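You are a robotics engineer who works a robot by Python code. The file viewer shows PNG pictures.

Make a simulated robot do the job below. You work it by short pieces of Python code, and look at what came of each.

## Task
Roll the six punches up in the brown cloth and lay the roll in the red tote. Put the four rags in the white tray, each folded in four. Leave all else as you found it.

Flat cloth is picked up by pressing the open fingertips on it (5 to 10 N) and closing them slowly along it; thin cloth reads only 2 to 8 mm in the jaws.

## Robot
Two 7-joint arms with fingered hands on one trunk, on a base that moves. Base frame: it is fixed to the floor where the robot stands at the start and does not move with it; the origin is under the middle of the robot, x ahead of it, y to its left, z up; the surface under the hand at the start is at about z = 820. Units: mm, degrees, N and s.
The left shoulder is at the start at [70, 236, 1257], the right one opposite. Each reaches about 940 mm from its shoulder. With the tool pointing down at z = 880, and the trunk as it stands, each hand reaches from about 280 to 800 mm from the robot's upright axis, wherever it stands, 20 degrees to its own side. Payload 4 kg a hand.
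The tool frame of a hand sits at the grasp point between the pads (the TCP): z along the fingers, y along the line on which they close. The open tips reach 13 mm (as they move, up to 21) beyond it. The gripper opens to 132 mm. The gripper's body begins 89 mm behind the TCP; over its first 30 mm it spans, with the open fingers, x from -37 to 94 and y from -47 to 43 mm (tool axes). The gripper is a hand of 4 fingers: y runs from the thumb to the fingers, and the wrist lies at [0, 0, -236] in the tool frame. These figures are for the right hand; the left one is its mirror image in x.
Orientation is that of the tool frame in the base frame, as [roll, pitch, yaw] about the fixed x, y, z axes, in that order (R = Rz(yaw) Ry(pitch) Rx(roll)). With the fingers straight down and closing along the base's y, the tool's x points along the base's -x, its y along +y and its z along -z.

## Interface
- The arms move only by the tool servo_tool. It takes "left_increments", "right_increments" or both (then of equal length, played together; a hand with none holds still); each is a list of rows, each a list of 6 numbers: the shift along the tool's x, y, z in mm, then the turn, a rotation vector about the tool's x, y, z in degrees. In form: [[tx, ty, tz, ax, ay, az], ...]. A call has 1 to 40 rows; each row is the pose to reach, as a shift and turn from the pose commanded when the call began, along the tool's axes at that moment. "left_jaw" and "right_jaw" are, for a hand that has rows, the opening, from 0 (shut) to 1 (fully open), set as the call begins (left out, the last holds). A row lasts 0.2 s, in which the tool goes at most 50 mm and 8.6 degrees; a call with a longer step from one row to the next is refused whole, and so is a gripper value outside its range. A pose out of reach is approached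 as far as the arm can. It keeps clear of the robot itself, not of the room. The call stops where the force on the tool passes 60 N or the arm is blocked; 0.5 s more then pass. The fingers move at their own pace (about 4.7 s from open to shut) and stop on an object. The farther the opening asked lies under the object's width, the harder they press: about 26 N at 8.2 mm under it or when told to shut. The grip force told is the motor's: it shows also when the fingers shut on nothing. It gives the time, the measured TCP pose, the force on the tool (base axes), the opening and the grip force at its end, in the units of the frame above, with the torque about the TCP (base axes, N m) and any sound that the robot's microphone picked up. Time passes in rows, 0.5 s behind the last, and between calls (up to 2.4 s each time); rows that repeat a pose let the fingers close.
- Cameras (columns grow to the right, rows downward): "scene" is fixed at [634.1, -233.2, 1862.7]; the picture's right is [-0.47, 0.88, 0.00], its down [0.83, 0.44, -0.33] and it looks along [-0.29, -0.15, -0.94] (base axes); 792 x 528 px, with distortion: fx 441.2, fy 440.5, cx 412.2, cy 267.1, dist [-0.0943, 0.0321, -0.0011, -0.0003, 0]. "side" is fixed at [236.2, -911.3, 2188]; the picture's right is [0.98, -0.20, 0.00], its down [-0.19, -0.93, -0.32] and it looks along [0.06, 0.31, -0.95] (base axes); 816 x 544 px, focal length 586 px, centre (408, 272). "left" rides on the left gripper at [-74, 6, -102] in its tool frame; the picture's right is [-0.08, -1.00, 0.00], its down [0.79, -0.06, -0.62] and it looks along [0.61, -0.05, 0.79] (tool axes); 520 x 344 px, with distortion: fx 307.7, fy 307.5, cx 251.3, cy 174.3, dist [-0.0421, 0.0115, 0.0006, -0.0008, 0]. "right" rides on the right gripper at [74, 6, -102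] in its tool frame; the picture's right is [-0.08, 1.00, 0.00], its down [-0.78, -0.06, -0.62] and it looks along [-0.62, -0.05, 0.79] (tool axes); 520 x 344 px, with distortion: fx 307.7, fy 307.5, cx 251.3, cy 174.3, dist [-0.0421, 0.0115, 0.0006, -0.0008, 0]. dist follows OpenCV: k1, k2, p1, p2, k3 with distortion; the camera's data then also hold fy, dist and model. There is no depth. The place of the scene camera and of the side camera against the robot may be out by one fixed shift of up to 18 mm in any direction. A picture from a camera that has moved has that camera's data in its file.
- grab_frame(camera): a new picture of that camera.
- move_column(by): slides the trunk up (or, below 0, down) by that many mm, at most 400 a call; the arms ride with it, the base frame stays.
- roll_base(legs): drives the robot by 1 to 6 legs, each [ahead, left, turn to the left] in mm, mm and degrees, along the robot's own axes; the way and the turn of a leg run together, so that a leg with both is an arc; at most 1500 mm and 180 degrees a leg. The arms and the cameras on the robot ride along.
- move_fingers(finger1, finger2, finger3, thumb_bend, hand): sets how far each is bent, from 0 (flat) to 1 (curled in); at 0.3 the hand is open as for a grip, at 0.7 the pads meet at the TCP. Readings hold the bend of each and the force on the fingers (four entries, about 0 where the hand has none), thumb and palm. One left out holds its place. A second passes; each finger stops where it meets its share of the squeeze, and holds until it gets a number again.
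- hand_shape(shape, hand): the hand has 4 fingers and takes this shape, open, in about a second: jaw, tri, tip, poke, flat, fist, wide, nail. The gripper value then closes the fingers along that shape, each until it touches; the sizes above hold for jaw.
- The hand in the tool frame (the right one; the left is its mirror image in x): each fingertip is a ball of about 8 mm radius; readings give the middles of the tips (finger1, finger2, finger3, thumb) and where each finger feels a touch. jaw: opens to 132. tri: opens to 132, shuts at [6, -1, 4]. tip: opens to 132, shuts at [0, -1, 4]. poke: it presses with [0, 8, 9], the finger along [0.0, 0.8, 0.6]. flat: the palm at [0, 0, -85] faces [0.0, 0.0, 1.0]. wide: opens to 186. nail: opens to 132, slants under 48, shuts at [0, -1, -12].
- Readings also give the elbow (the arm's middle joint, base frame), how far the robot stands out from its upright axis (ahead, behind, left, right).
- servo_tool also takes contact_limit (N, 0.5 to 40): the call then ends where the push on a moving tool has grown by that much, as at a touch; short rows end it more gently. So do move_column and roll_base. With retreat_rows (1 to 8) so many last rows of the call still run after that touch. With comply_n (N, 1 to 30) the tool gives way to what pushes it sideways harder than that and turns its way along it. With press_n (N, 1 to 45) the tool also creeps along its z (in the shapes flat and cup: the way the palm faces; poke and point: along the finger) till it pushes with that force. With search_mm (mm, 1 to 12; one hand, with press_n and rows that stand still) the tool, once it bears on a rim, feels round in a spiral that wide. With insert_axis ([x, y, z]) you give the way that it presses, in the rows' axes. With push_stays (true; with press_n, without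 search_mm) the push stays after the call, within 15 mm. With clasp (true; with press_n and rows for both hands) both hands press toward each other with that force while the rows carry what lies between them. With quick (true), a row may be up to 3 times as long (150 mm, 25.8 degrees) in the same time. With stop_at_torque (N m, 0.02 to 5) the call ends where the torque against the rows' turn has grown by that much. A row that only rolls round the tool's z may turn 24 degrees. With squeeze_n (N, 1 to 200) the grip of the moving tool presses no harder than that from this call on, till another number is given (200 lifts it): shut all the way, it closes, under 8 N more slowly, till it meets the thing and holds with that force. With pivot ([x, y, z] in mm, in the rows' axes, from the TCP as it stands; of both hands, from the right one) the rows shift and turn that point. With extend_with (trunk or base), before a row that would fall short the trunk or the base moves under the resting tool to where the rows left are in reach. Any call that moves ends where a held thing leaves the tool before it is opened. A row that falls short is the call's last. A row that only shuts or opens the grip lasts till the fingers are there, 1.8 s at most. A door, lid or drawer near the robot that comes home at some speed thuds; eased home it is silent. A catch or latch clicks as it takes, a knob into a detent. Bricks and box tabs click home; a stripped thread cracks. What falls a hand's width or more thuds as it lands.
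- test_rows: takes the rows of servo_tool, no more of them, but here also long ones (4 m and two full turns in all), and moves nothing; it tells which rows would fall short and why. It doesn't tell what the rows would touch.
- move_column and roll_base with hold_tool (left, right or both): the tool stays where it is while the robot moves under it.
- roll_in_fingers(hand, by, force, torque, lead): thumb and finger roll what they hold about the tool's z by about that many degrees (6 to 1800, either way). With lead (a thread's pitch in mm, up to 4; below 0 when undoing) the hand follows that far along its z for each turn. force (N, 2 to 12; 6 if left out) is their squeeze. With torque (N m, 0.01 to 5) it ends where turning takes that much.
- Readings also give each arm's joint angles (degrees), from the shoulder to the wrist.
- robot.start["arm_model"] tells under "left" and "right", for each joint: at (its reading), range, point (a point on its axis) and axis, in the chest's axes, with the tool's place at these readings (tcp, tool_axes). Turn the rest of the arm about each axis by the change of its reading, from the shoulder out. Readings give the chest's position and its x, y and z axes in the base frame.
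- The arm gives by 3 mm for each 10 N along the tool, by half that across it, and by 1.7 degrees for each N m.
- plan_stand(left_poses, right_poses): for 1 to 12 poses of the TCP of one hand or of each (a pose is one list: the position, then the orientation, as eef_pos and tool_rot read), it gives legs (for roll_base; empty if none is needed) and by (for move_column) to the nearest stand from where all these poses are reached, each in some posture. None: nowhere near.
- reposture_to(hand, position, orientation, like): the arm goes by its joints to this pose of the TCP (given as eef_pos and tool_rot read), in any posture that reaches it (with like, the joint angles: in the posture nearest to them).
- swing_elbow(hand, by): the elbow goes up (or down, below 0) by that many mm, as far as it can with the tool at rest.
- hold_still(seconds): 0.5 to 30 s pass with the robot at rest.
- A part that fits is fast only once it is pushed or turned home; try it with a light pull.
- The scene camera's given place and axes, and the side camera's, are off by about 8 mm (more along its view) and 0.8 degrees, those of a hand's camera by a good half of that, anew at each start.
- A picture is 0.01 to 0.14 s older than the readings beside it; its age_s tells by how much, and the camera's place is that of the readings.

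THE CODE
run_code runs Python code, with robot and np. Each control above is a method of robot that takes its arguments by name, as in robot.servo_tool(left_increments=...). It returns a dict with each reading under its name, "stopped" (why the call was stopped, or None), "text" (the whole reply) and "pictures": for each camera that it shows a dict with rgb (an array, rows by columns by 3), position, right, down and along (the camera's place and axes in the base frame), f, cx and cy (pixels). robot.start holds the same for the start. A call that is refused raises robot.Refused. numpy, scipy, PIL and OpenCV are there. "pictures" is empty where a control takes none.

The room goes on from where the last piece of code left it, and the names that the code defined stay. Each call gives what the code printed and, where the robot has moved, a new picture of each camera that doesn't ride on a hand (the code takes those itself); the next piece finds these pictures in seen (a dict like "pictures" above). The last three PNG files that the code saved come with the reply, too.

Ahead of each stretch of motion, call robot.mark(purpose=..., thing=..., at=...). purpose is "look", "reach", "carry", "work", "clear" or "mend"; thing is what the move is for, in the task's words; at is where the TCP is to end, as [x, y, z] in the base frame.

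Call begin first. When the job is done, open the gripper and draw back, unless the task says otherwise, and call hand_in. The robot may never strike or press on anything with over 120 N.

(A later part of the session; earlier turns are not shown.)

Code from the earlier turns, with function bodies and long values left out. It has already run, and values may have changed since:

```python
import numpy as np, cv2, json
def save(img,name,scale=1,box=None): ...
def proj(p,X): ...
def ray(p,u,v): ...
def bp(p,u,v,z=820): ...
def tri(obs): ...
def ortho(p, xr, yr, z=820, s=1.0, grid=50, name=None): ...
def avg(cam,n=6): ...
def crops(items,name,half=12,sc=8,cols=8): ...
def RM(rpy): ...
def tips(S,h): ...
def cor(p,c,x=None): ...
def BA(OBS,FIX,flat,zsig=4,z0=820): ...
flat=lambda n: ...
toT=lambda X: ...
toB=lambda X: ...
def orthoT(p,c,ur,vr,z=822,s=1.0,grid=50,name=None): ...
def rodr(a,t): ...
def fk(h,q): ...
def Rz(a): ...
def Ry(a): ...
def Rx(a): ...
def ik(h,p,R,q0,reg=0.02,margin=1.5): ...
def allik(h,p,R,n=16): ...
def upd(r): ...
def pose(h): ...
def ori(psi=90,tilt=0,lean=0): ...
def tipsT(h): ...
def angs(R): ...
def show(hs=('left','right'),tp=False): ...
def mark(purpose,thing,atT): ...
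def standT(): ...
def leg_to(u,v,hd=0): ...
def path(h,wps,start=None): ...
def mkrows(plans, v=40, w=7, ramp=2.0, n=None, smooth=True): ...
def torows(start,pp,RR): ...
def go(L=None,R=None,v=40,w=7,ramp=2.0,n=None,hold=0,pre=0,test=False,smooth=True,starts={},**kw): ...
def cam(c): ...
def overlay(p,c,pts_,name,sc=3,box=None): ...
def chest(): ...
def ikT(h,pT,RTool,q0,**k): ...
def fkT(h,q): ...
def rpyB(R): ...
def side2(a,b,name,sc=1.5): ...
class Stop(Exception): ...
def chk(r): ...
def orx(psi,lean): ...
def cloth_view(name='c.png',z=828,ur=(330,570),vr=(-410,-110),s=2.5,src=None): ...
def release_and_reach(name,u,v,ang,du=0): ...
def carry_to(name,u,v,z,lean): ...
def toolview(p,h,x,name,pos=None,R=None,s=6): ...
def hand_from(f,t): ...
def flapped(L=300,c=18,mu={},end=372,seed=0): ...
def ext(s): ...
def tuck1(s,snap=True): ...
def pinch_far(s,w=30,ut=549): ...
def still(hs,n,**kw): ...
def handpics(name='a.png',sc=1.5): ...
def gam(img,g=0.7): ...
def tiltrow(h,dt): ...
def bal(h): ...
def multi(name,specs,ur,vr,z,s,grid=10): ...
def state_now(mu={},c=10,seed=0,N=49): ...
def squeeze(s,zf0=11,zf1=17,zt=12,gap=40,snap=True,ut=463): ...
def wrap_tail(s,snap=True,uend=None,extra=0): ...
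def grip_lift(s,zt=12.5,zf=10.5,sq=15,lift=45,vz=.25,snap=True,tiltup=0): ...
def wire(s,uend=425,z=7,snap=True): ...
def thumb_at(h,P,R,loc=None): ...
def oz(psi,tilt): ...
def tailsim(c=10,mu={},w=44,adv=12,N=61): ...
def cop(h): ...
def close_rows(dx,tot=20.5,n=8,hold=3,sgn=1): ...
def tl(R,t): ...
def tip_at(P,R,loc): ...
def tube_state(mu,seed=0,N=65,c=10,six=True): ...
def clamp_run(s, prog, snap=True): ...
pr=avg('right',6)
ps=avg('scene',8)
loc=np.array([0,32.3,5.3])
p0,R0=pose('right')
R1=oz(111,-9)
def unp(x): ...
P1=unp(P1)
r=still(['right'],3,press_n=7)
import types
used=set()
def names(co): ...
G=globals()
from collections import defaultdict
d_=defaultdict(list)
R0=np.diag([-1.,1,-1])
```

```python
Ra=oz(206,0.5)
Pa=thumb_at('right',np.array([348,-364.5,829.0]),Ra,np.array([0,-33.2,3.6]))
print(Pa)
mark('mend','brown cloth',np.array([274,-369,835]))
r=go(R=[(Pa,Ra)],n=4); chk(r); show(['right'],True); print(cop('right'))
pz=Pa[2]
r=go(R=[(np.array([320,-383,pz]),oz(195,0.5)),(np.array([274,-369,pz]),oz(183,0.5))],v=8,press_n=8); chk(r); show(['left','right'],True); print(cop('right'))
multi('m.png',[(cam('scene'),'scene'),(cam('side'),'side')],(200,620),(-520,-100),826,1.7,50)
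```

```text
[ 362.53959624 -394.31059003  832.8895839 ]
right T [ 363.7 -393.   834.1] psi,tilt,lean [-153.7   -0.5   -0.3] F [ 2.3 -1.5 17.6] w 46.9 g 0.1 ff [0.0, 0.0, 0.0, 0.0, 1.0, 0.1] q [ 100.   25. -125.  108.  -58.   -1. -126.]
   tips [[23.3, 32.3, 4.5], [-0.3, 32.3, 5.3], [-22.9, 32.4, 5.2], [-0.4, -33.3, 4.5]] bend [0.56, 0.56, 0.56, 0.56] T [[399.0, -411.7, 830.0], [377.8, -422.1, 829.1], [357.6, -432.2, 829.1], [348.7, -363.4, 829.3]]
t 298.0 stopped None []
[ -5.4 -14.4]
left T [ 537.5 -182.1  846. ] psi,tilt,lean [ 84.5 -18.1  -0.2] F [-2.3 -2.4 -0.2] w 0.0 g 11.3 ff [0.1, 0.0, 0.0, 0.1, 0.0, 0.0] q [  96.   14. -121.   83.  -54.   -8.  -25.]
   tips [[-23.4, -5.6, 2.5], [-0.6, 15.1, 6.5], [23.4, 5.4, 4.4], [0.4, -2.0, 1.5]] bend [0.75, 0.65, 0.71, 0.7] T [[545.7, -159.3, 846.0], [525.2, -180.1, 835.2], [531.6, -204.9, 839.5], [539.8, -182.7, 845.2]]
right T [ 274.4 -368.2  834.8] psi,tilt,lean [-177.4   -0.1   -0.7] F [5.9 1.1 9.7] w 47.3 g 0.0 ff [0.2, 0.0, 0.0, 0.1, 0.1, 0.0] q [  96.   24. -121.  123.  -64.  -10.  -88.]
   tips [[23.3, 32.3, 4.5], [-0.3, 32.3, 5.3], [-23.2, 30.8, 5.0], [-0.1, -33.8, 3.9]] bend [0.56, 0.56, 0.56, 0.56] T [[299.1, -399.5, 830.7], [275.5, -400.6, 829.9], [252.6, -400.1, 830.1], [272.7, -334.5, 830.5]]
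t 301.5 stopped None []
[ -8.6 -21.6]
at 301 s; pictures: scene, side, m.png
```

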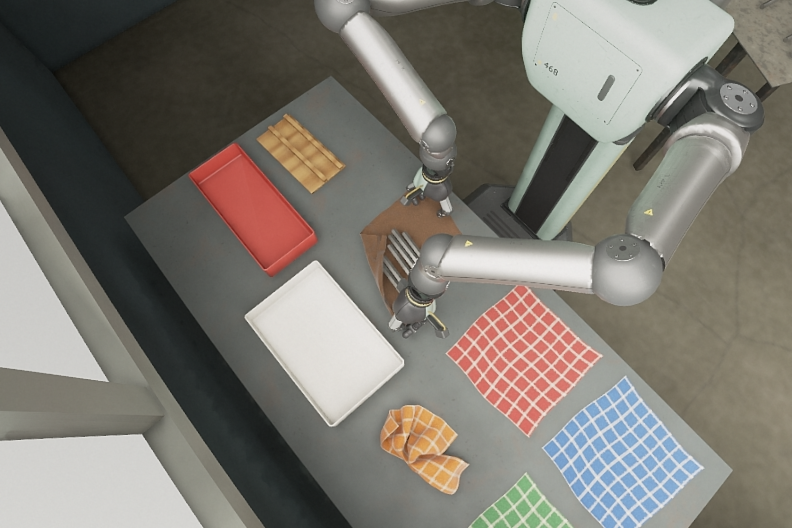

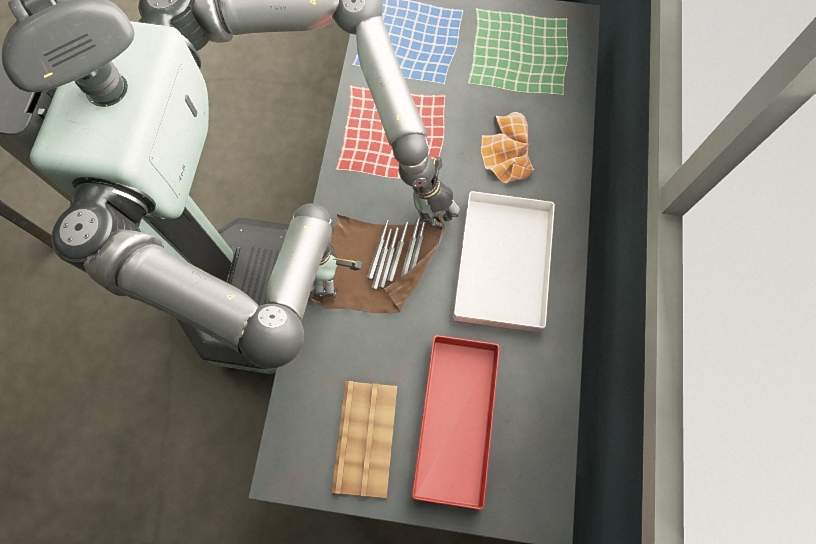

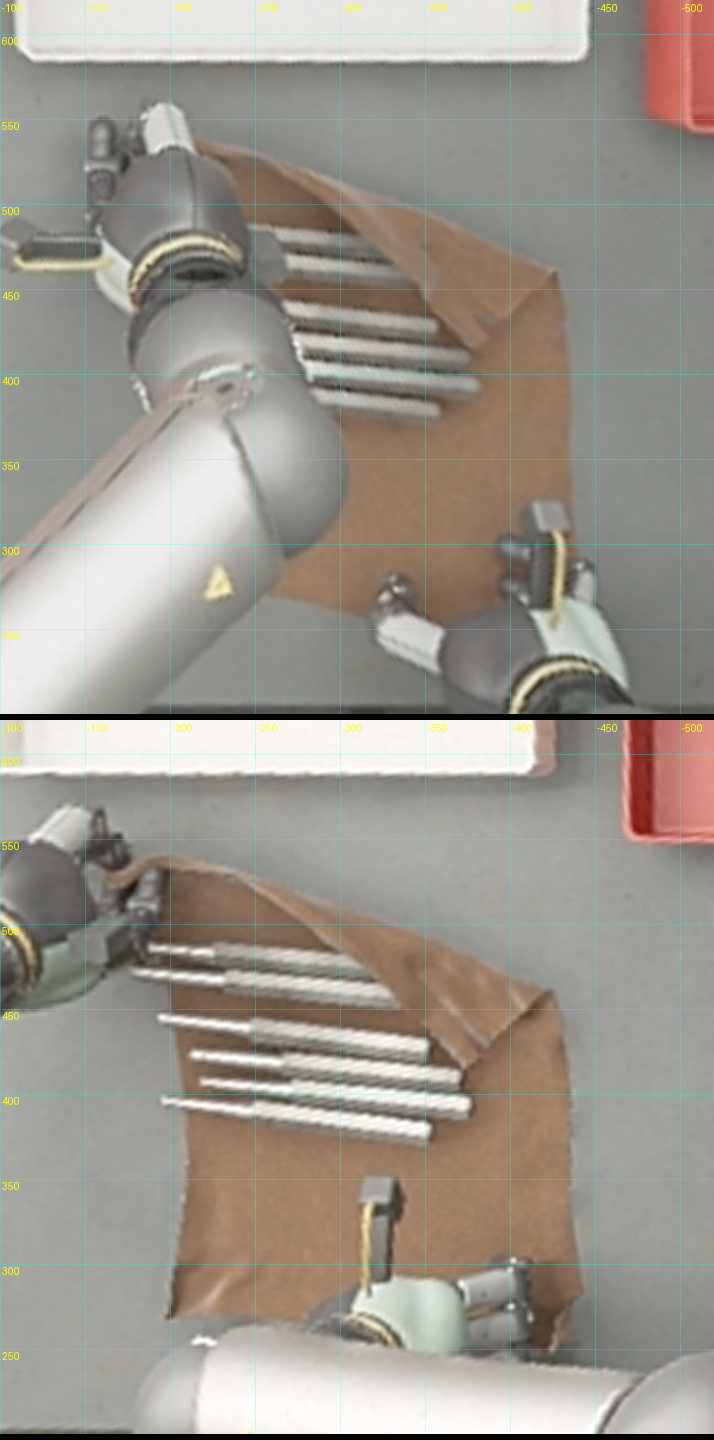

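```python
handpics('a.png',1.5)
ps=avg('scene',8); pd=avg('side',8)
multi('m.png',[(ps,'scene'),(pd,'side')],(360,560),(-460,-160),833,3.3,10)
print(ps['position'],toT(np.array(ps['position'])),toT(np.array(pd['position'])))
```

```text
[ 634.1 -233.2 1862.7] [ 675.6061786    -4.61968009 1862.7       ] [ 530.92790435 -777.41474799 2188.        ]
at 301 s; pictures: a.png, m.png
```

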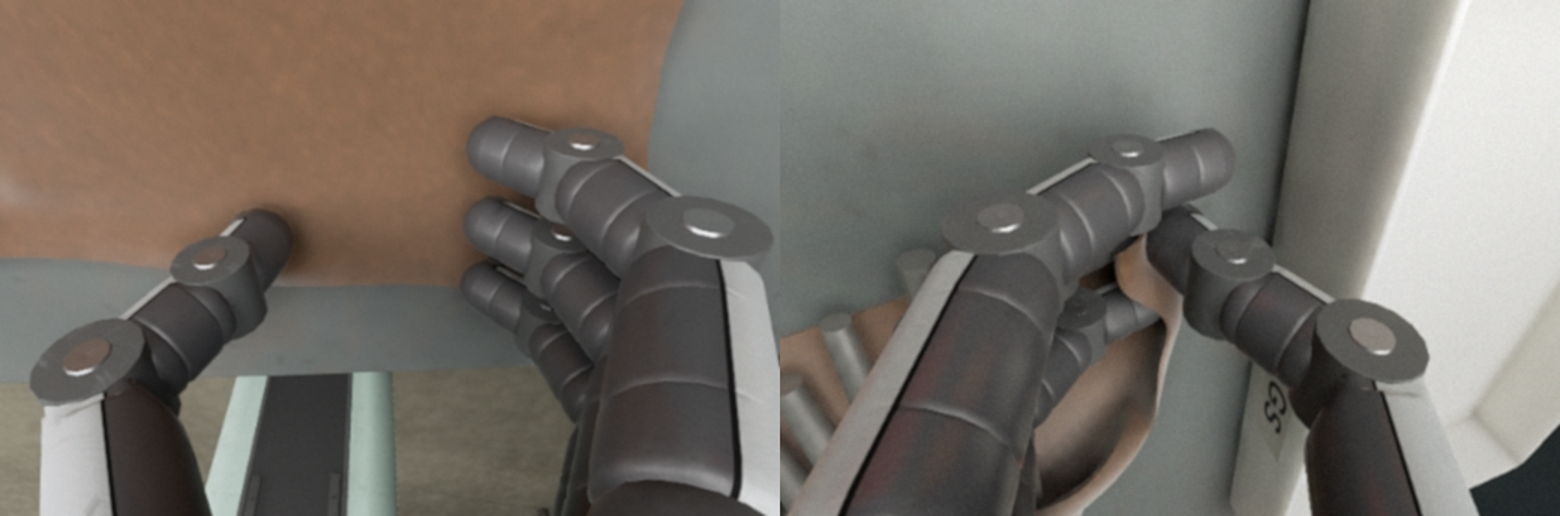

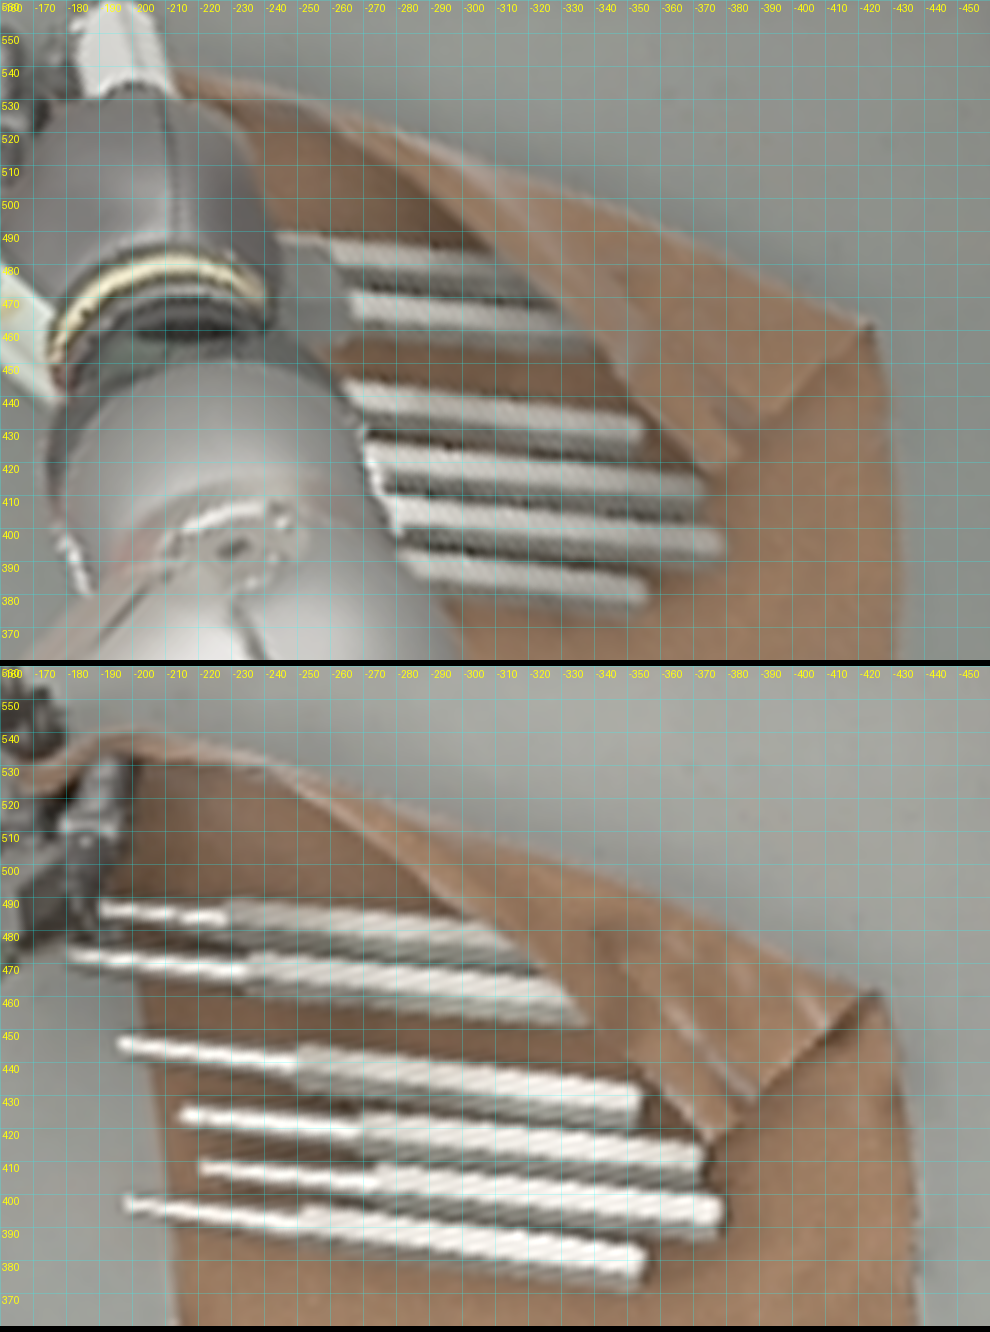

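```python
RL=ori(85,-6,-30); RR=ori(85,20,10)
print(np.round(RL,2),np.round(RR,2))
TL=np.array([0,-33.2,3.6])
pl,_=pose('left'); pr_,Rr_=pose('right')
Pth=np.array([389,-278,858.])
PR=thumb_at('right',Pth,RR,TL); print(PR, PR+RR@np.array([23,32,5]),PR+RR@np.array([-23,32,5]))
Lw=[(pl+np.array([-3,0,1]),ori(85,-16,-4)),(pl+np.array([-5,0,3]),ori(85,-11,-17)),(pl+np.array([-5,0,4]),RL)]
Rw=[(pr_+np.array([6,0,16]),Rr_),(np.array([325,-330,872]),ori(135,8,4)),(PR,RR)]
print(go(L=Lw,R=Rw,v=25,w=7,test=True))
```

```text
[[-0.09 -0.99  0.1 ]
 [-0.87  0.02 -0.5 ]
 [ 0.49 -0.13 -0.86]] [[-0.08 -0.94 -0.34]
 [-0.99  0.03  0.16]
 [-0.14  0.35 -0.93]]
[ 359.15219453 -277.70210621  872.97396969] [ 325.60266501 -298.71633988  876.26502611] [ 329.370047   -253.34945885  882.87206316]
17 rows: every row is in reach
left fingertips at the last pose, as now bent (base frame): [[454.0, -337.0, 837.0], [426.0, -349.0, 843.0], [426.0, -369.0, 857.0], [442.0, -353.0, 849.0]]
right fingertips at the last pose, as now bent (base frame): [[203.0, -391.0, 871.0], [212.0, -371.0, 874.0], [223.0, -350.0, 877.0], [270.0, -393.0, 852.0]]
{'stopped': None, 'text': 'every row is in reach\nleft fingertips at the last pose, as now bent (base frame): [[454.0, -337.0, 837.0], [426.0, -349.0, 843.0], [426.0, -369.0, 857.0], [442.0, -353.0, 849.0]]\nright fingertips at the last pose, as now bent (base frame): [[203.0, -391.0, 871.0], [212.0, -371.0, 874.0], [223.0, -350.0, 877.0], [270.0, -393.0, 852.0]]', 'every row is in reach': '', 'left fingertips at the last pose, as now bent (base frame)': [[454.0, -337.0, 837.0], [426.0, -349.0, 843.0], [426.0, -369.0, 857.0], [442.0, -353.0, 849.0]], 'right fingertips at the last pose, as now bent (base frame)': [[203.0, -391.0, 871.0], [212.0, -371.0, 874.0], [223.0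, -350.0, 877.0], [270.0, -393.0, 852.0]], 'pictures': {}}
at 301 s; pictures: scene, side
```

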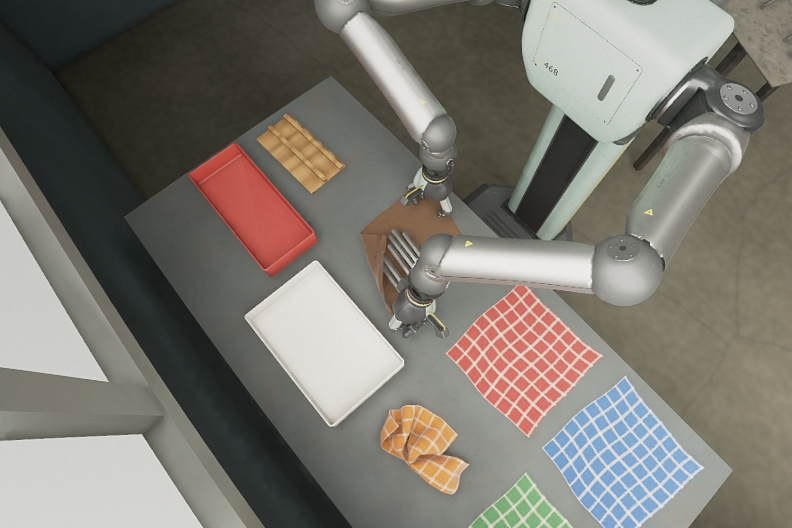

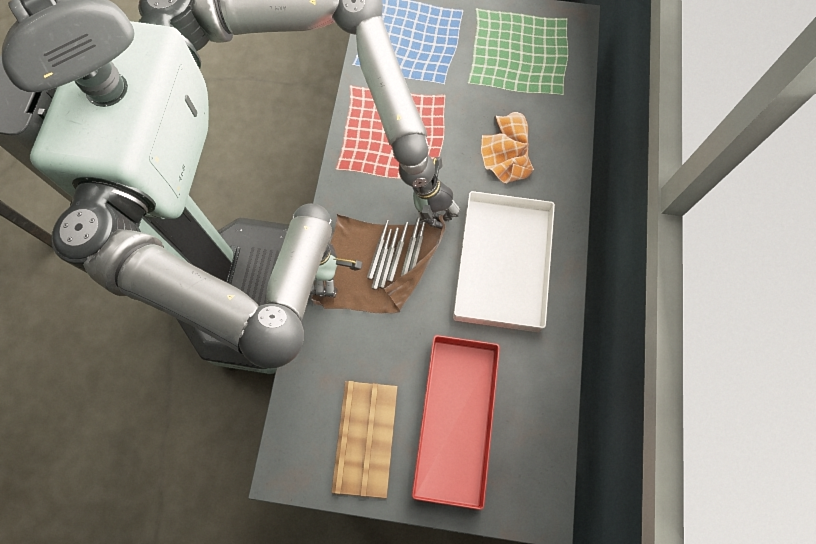

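```python
Pth=np.array([383,-330,855.])
PR=thumb_at('right',Pth,RR,TL)
Rw=[(pr_+np.array([6,0,16]),Rr_),(np.array([320,-345,870]),ori(135,8,4)),(PR,RR)]
mark('mend','punches',PR)
r=go(L=Lw,R=Rw,v=25,w=7); chk(r); show(['left','right'],True)
pr=avg('right',4); pd=avg('side',4); ps=avg('scene',4)
multi('m.png',[(pr,'right'),(pd,'side'),(ps,'scene')],(360,510),(-450,-160),835,3.3,10)
save(pr['rgb'],'a.png',2)
```

```text
left T [ 533.3 -181.2  849.9] psi,tilt,lean [ 85.3  -6.1 -29.8] F [-0.5 -0.8 -0.1] w 0.0 g 11.2 ff [0.1, 0.1, 0.0, 0.0, 0.1, 0.1] q [  88.   31. -114.   79.  -38.   17.  -39.]
   tips [[-23.4, -5.6, 2.5], [-0.6, 15.1, 6.5], [23.4, 5.4, 4.4], [0.4, -2.0, 1.5]] bend [0.75, 0.65, 0.71, 0.7] T [[541.0, -162.2, 837.1], [519.1, -183.6, 842.0], [526.5, -203.6, 856.8], [535.4, -182.3, 849.1]]
right T [ 350.7 -329.9  866. ] psi,tilt,lean [85.  20.2  9.4] F [-0.1 -0.   0.2] w 47.6 g 0.1 ff [0.0, 0.0, 0.0, 0.1, 0.0, 0.0] q [  92.   22. -110.   91.  -69.   23.  -18.]
   tips [[23.3, 32.3, 4.5], [-0.3, 32.3, 5.3], [-22.3, 32.0, 4.6], [0.7, -33.5, 3.0]] bend [0.56, 0.56, 0.56, 0.56] T [[317.0, -351.3, 870.1], [318.7, -327.9, 872.6], [321.0, -306.3, 876.0], [380.9, -331.1, 851.3]]
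t 305.3 stopped None []
at 305 s; pictures: scene, side, m.png, a.png
```

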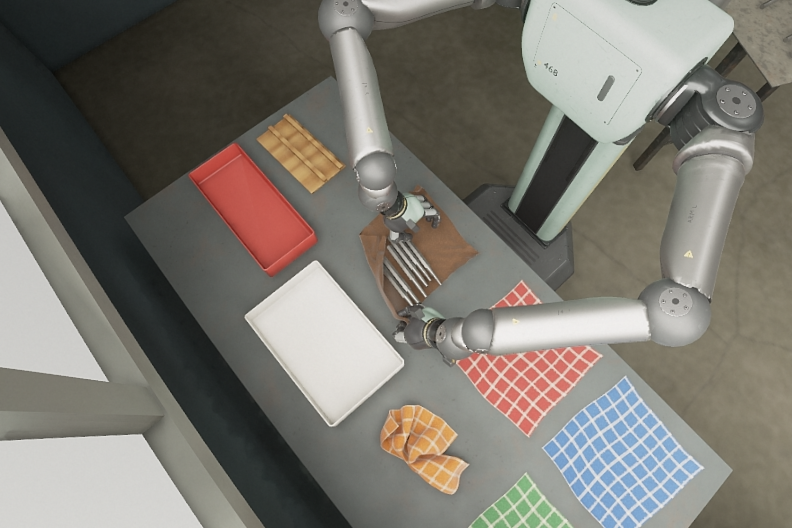

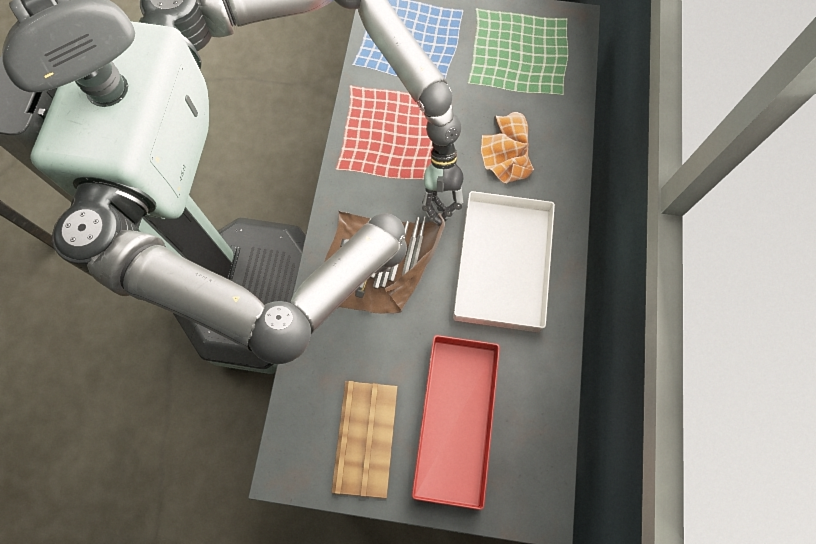

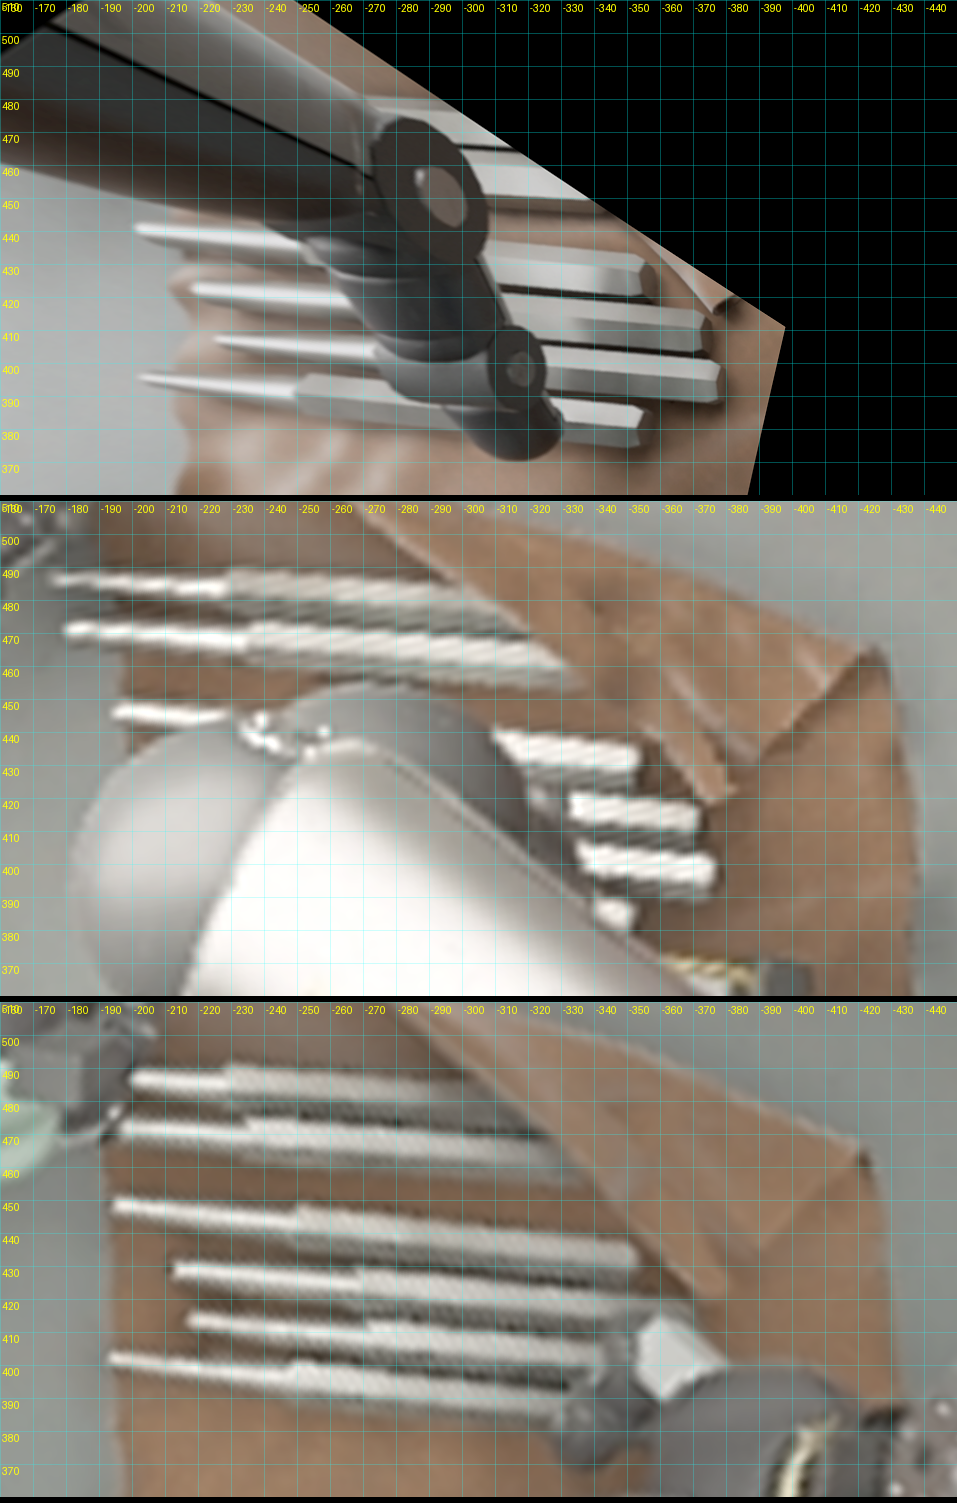

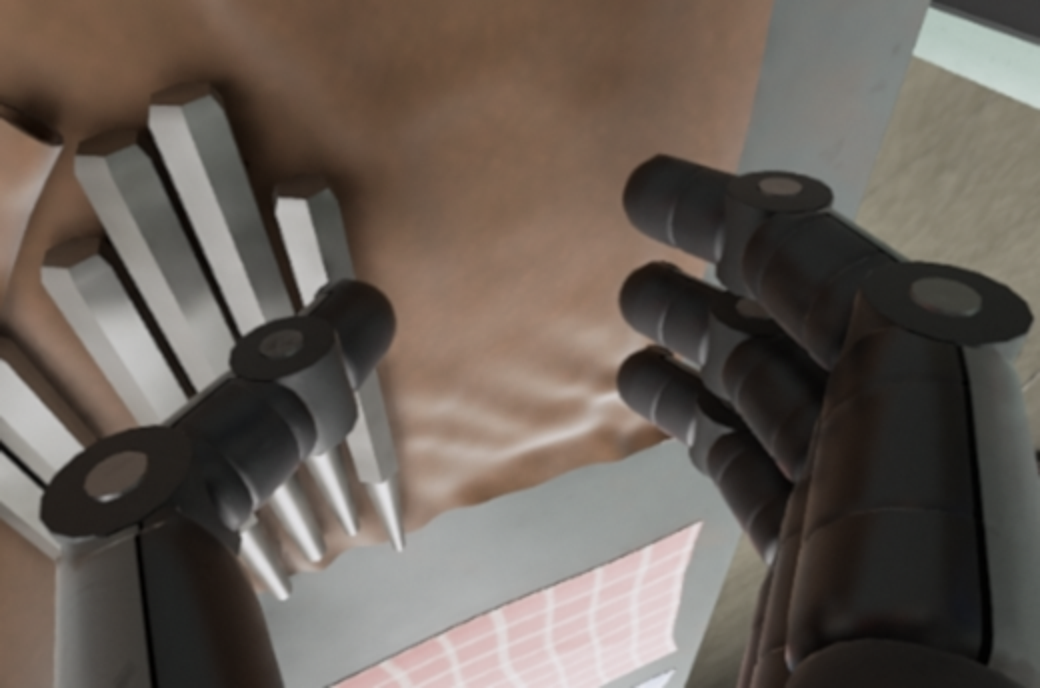

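```python
TL=np.array([0.5,-33.4,3.2])
def th_pose(u,v,z,R=None):
    R=RR if R is None else R
    return (thumb_at('right',np.array([u,v,z],float),R,TL),R)
mark('mend','punches',th_pose(380.5,-372,843)[0])
r=go(R=[th_pose(384.5,-338,845)],n=3); chk(r); show(['right'],True)
r=still(['right'],4,press_n=3); chk(r); show(['right'],True); print(cop('right'))
save(cam('right')['rgb'],'a.png',2)
```

```text
right T [ 354.3 -337.1  860. ] psi,tilt,lean [85.2 20.   9.8] F [0.2 0.4 1.8] w 47.6 g 0.1 ff [0.0, 0.0, 0.0, 0.0, 1.6, 0.0] q [  91.   23. -111.   91.  -69.   23.  -20.]
   tips [[23.3, 32.3, 4.5], [-0.3, 32.3, 5.3], [-22.3, 32.0, 4.6], [0.7, -33.5, 3.0]] bend [0.56, 0.56, 0.56, 0.56] T [[320.7, -358.6, 863.9], [322.3, -335.1, 866.4], [324.6, -313.5, 870.1], [384.6, -338.2, 845.4]]
t 306.1 stopped None []
right T [ 354.9 -337.   860.1] psi,tilt,lean [85.2 19.8  9.8] F [-0.1  0.2  3.7] w 47.3 g 0.0 ff [0.0, 0.0, 0.0, 0.0, 3.5, 0.0] q [  91.   23. -111.   91.  -69.   23.  -20.]
   tips [[23.3, 32.3, 4.5], [-0.3, 32.3, 5.3], [-22.3, 32.0, 4.6], [0.7, -33.5, 3.0]] bend [0.56, 0.56, 0.56, 0.56] T [[321.3, -358.4, 863.8], [322.9, -335.0, 866.4], [325.1, -313.4, 870.1], [385.3, -338.1, 845.6]]
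t 307.4 stopped None []
[ 11.6 -26.4]
at 308 s; pictures: scene, side, a.png
```

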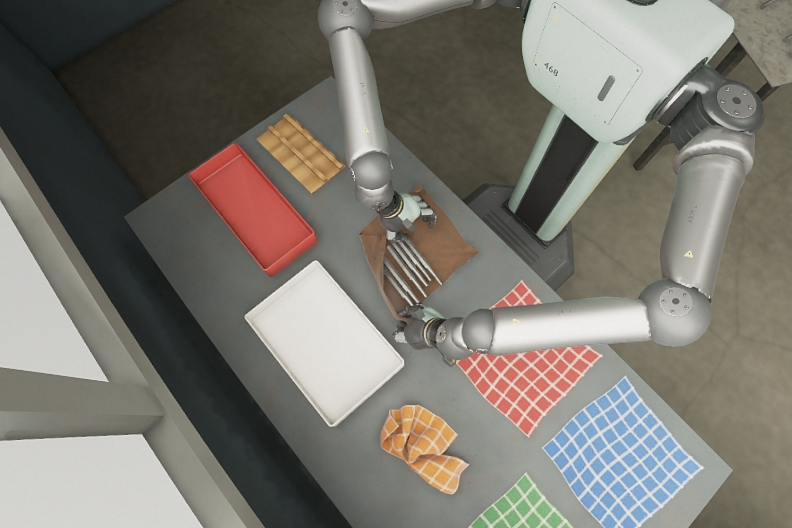

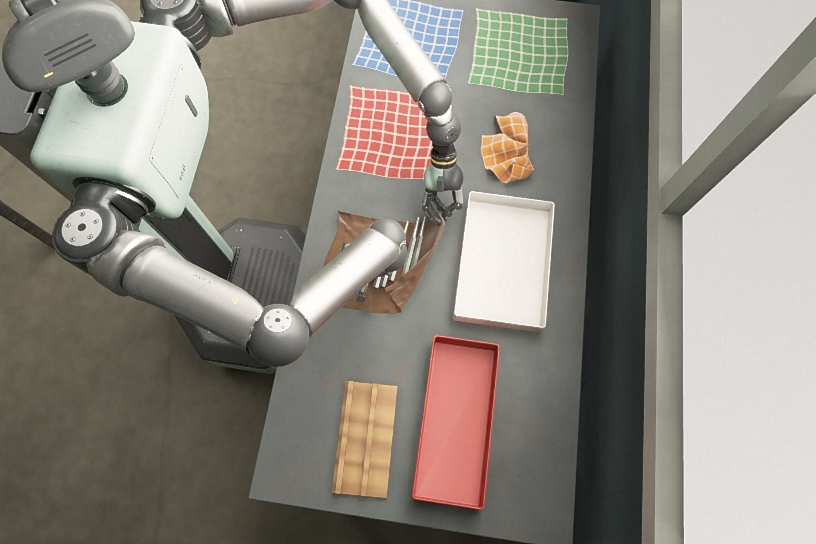

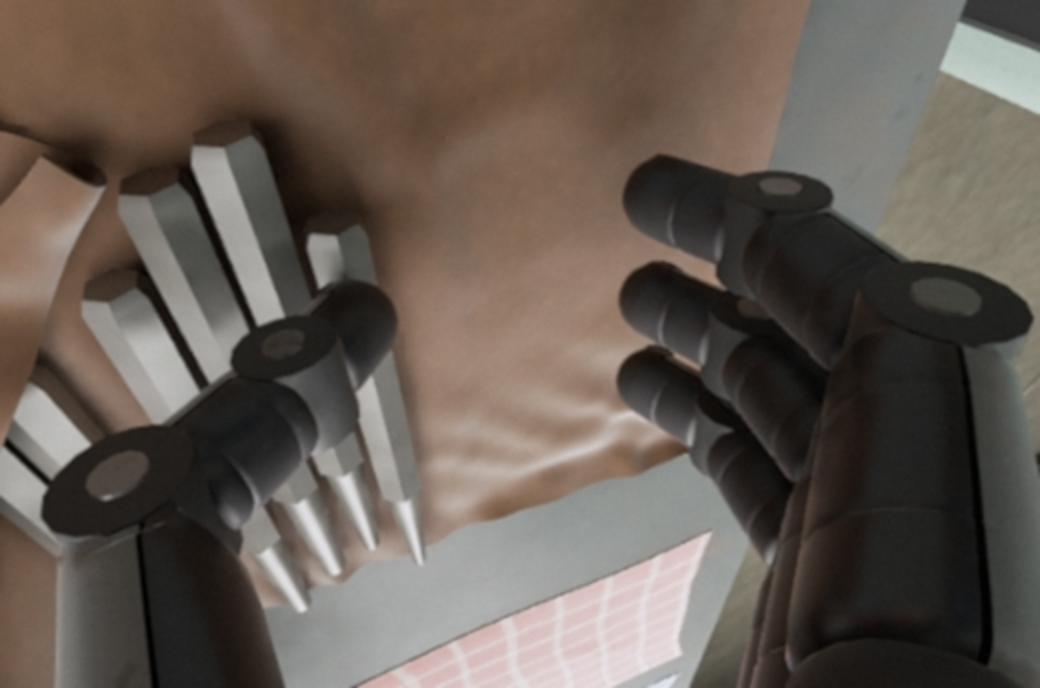

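```python
def rel(h,d,R=None):
    p,Rn=pose(h); return (p+np.array(d,float),Rn if R is None else R)
r=go(R=[rel('right',[-3.5,-35,-0.8])],v=7,press_n=3); chk(r); show(['left','right'],True)
pr=avg('right',2); ps=avg('scene',4)
multi('m.png',[(pr,'right'),(ps,'scene')],(360,510),(-450,-160),837,3.3,10)
```

```text
left T [ 533.1 -180.9  849.7] psi,tilt,lean [ 85.3  -6.1 -29.8] F [-0.3 -0.9 -0.2] w 0.0 g 11.1 ff [0.0, 0.0, 0.0, 0.0, 0.0, 0.0] q [  88.   31. -114.   79.  -38.   17.  -39.]
   tips [[-23.4, -5.6, 2.5], [-0.6, 15.1, 6.5], [23.4, 5.4, 4.4], [0.4, -2.0, 1.5]] bend [0.75, 0.65, 0.71, 0.7] T [[540.8, -161.9, 836.9], [518.9, -183.3, 841.8], [526.3, -203.3, 856.6], [535.2, -182.0, 848.9]]
right T [ 351.8 -371.4  860.6] psi,tilt,lean [85.4 19.6  9.8] F [0.2 1.2 4.8] w 47.6 g 0.0 ff [0.1, 0.1, 0.1, 0.0, 4.6, 0.0] q [  92.   28. -112.   94.  -69.   22.  -22.]
   tips [[23.3, 32.3, 4.5], [-0.3, 32.3, 5.3], [-22.3, 32.0, 4.6], [-0.5, -32.5, 4.0]] bend [0.56, 0.56, 0.56, 0.56] T [[318.2, -392.9, 864.2], [319.7, -369.5, 866.8], [321.9, -347.9, 870.5], [381.0, -371.0, 845.8]]
t 309.4 stopped None []
at 309 s; pictures: scene, side, m.png
```

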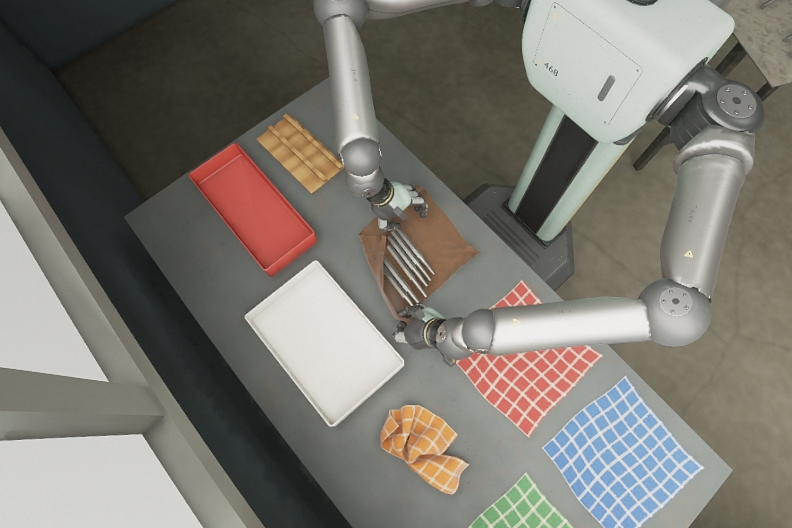

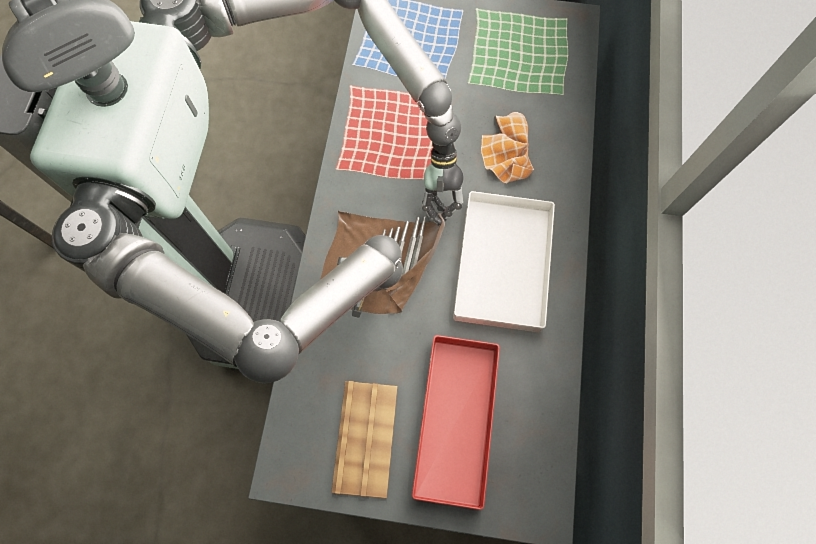

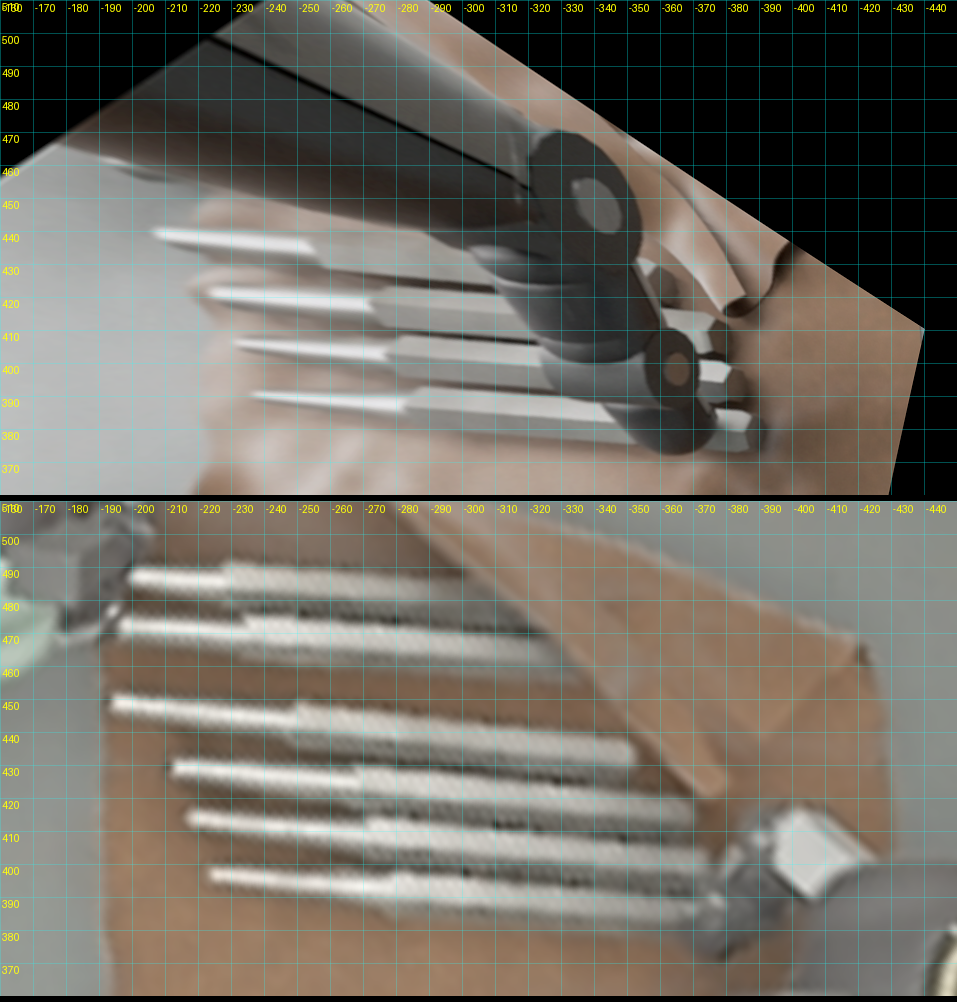

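```python
def stroke(u,v,du,dv,zc=845.2,up=9,vel=8):
    p,Rn=pose('right'); th=tipsT('right')[3]
    A=th_pose(u,v,zc)
    mark('mend','punches',A[0]+np.array([du,dv,0]))
    d=A[0]-p
    r=go(R=[(p+np.array([d[0]*.08,d[1]*.08,up]),RR),(A[0]+np.array([-d[0]*.05,-d[1]*.05,up]),RR),A],v=14); chk(r)
    print('touch',np.round(tipsT('right')[3],1),np.round(r['right_force'] if 'right_force' in r else 0,1) if False else '', end=' '); show(['right'],False)
    r=go(R=[(A[0]+np.array([du,dv,0]),RR)],v=vel,pre=1,press_n=3); chk(r)
    print('end',np.round(tipsT('right')[3],1),end=' '); show(['right'],False)
    return r
stroke(414,-340,-1,-14)
stroke(433,-320,-4,-34)
pr=avg('right',2); ps=avg('scene',4)
multi('m.png',[(pr,'right'),(ps,'scene')],(360,510),(-450,-160),832,3.3,10)
save(pr['rgb'],'a.png',2)
```

```text
touch [ 412.1 -339.7  846.2]  right T [ 383.5 -339.6  860. ] psi,tilt,lean [84.6 20.3  9.9] F [ 1.1 -0.8  4.7] w 47.3 g 0.0 ff [0.1, 0.0, 0.0, 0.0, 4.4, 0.0] q [  91.   20. -112.   82.  -70.   26.  -24.]
t 311.1 stopped None []
end [ 412.8 -353.   845.5] right T [ 383.4 -352.4  860.5] psi,tilt,lean [85.3 19.9 10.1] F [0.1 1.  4.2] w 46.6 g 0.2 ff [0.1, 0.1, 0.2, 0.0, 4.3, 0.0] q [  92.   22. -112.   84.  -70.   26.  -26.]
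t 312.5 stopped None []
touch [ 433.2 -320.1  846. ]  right T [ 403.  -320.   860.2] psi,tilt,lean [85.2 20.1 10. ] F [1.5 0.  4.8] w 47.6 g 0.0 ff [0.0, 0.0, 0.0, 0.0, 4.4, 0.1] q [  91.   16. -112.   76.  -71.   28.  -27.]
t 314.0 stopped None []
end [ 428.7 -352.3  846. ] right T [ 398.6 -352.   860.2] psi,tilt,lean [84.8 19.9 10. ] F [0.1 1.  4.6] w 47.9 g 0.0 ff [0.0, 0.1, 0.0, 0.0, 4.6, 0.1] q [  92.   20. -112.   79.  -71.   27.  -28.]
t 316.1 stopped None []
at 316 s; pictures: scene, side, m.png, a.png
```

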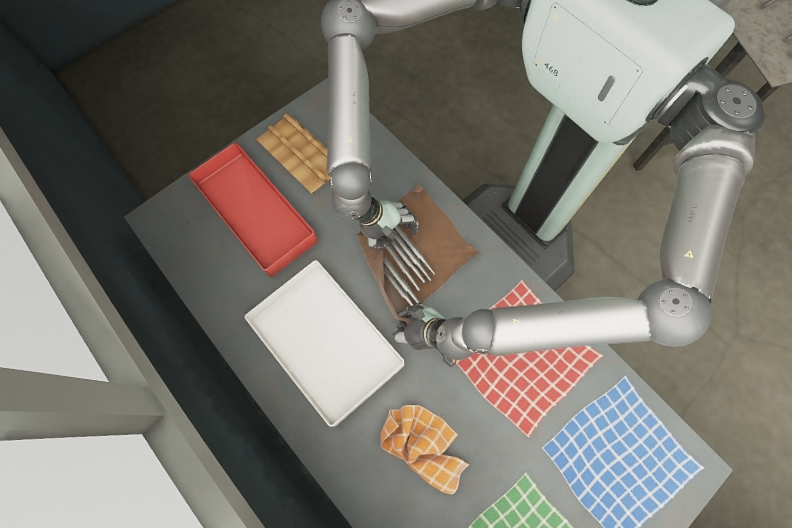

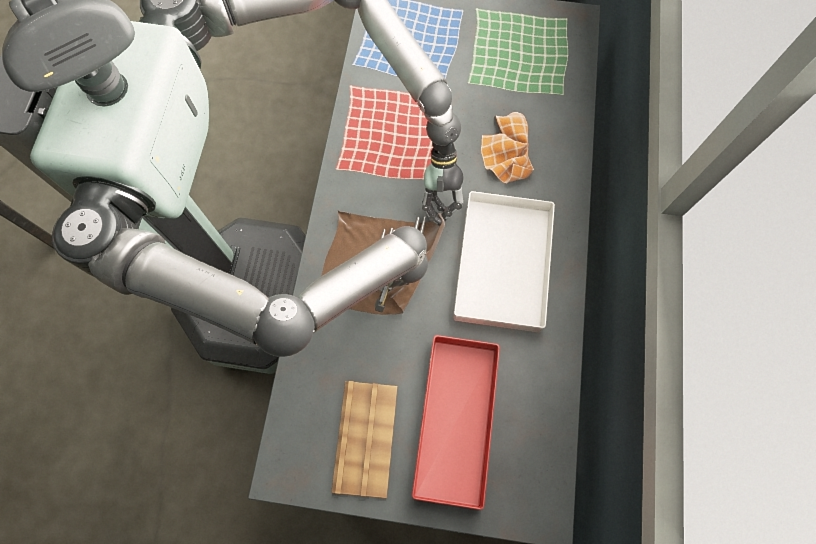

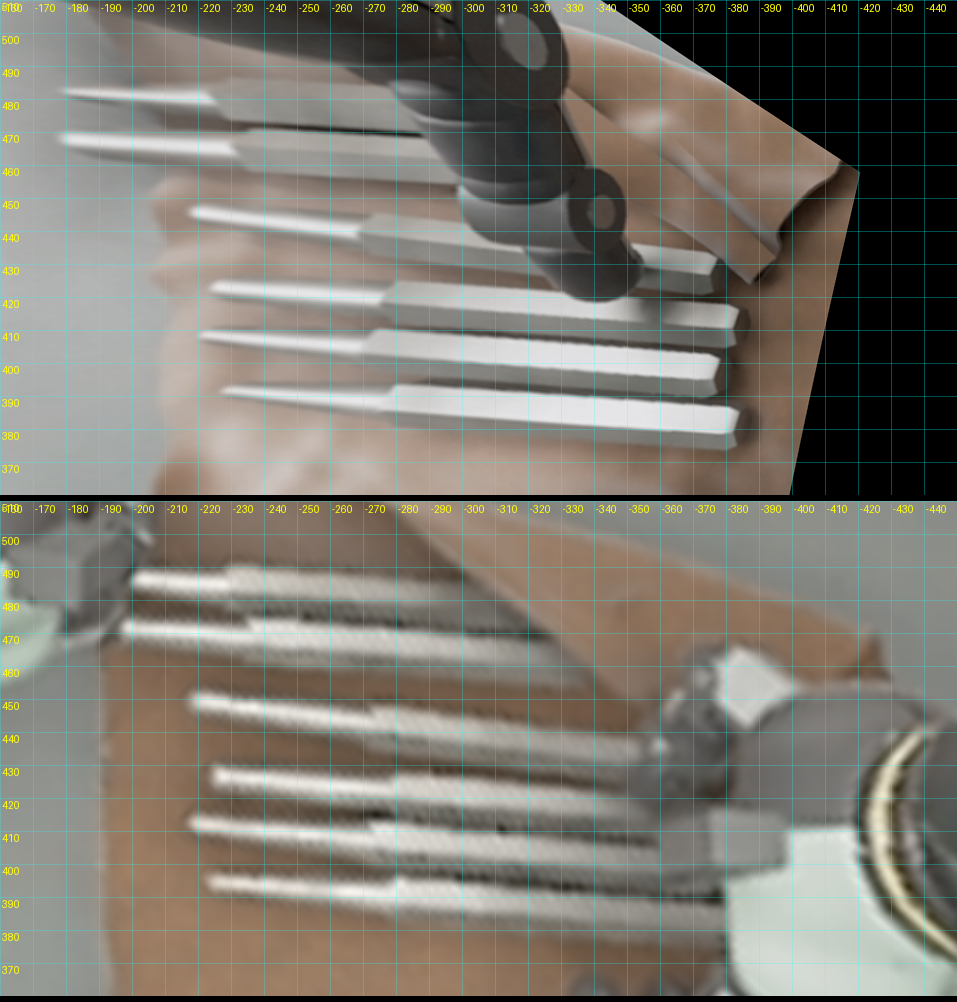

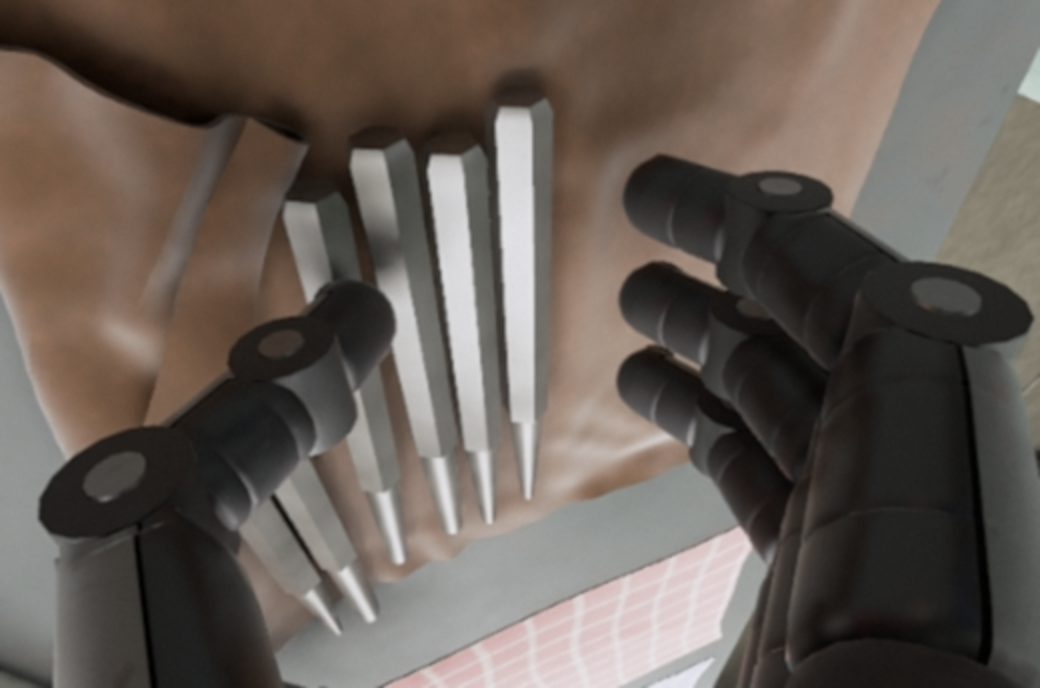

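```python
stroke(462,-284,-12,-46,zc=845.6)
pr1=avg('right',2); ps1=avg('scene',4)
multi('m.png',[(pr1,'right'),(ps1,'scene')],(360,510),(-450,-160),832,3.3,10)
save(pr1['rgb'],'a.png',2)
```

```text
touch [ 463.1 -285.3  846. ]  right T [ 433.  -284.8  860.2] psi,tilt,lean [84.6 20.   9.9] F [ 0.7 -0.7  4. ] w 47.3 g 0.0 ff [0.0, 0.1, 0.0, 0.0, 4.2, 0.1] q [  90.    6. -114.   62.  -72.   33.  -30.]
t 318.1 stopped None []
end [ 449.4 -329.3  841.5] right T [ 419.1 -329.3  856.9] psi,tilt,lean [85.2 20.5 10.1] F [0.4 0.  0. ] w 47.3 g 0.0 ff [0.1, 0.0, 0.0, 0.0, 0.0, 0.0] q [  91.   14. -113.   70.  -72.   30.  -31.]
t 320.3 stopped None []
at 320 s; pictures: scene, side, m.png, a.png
```

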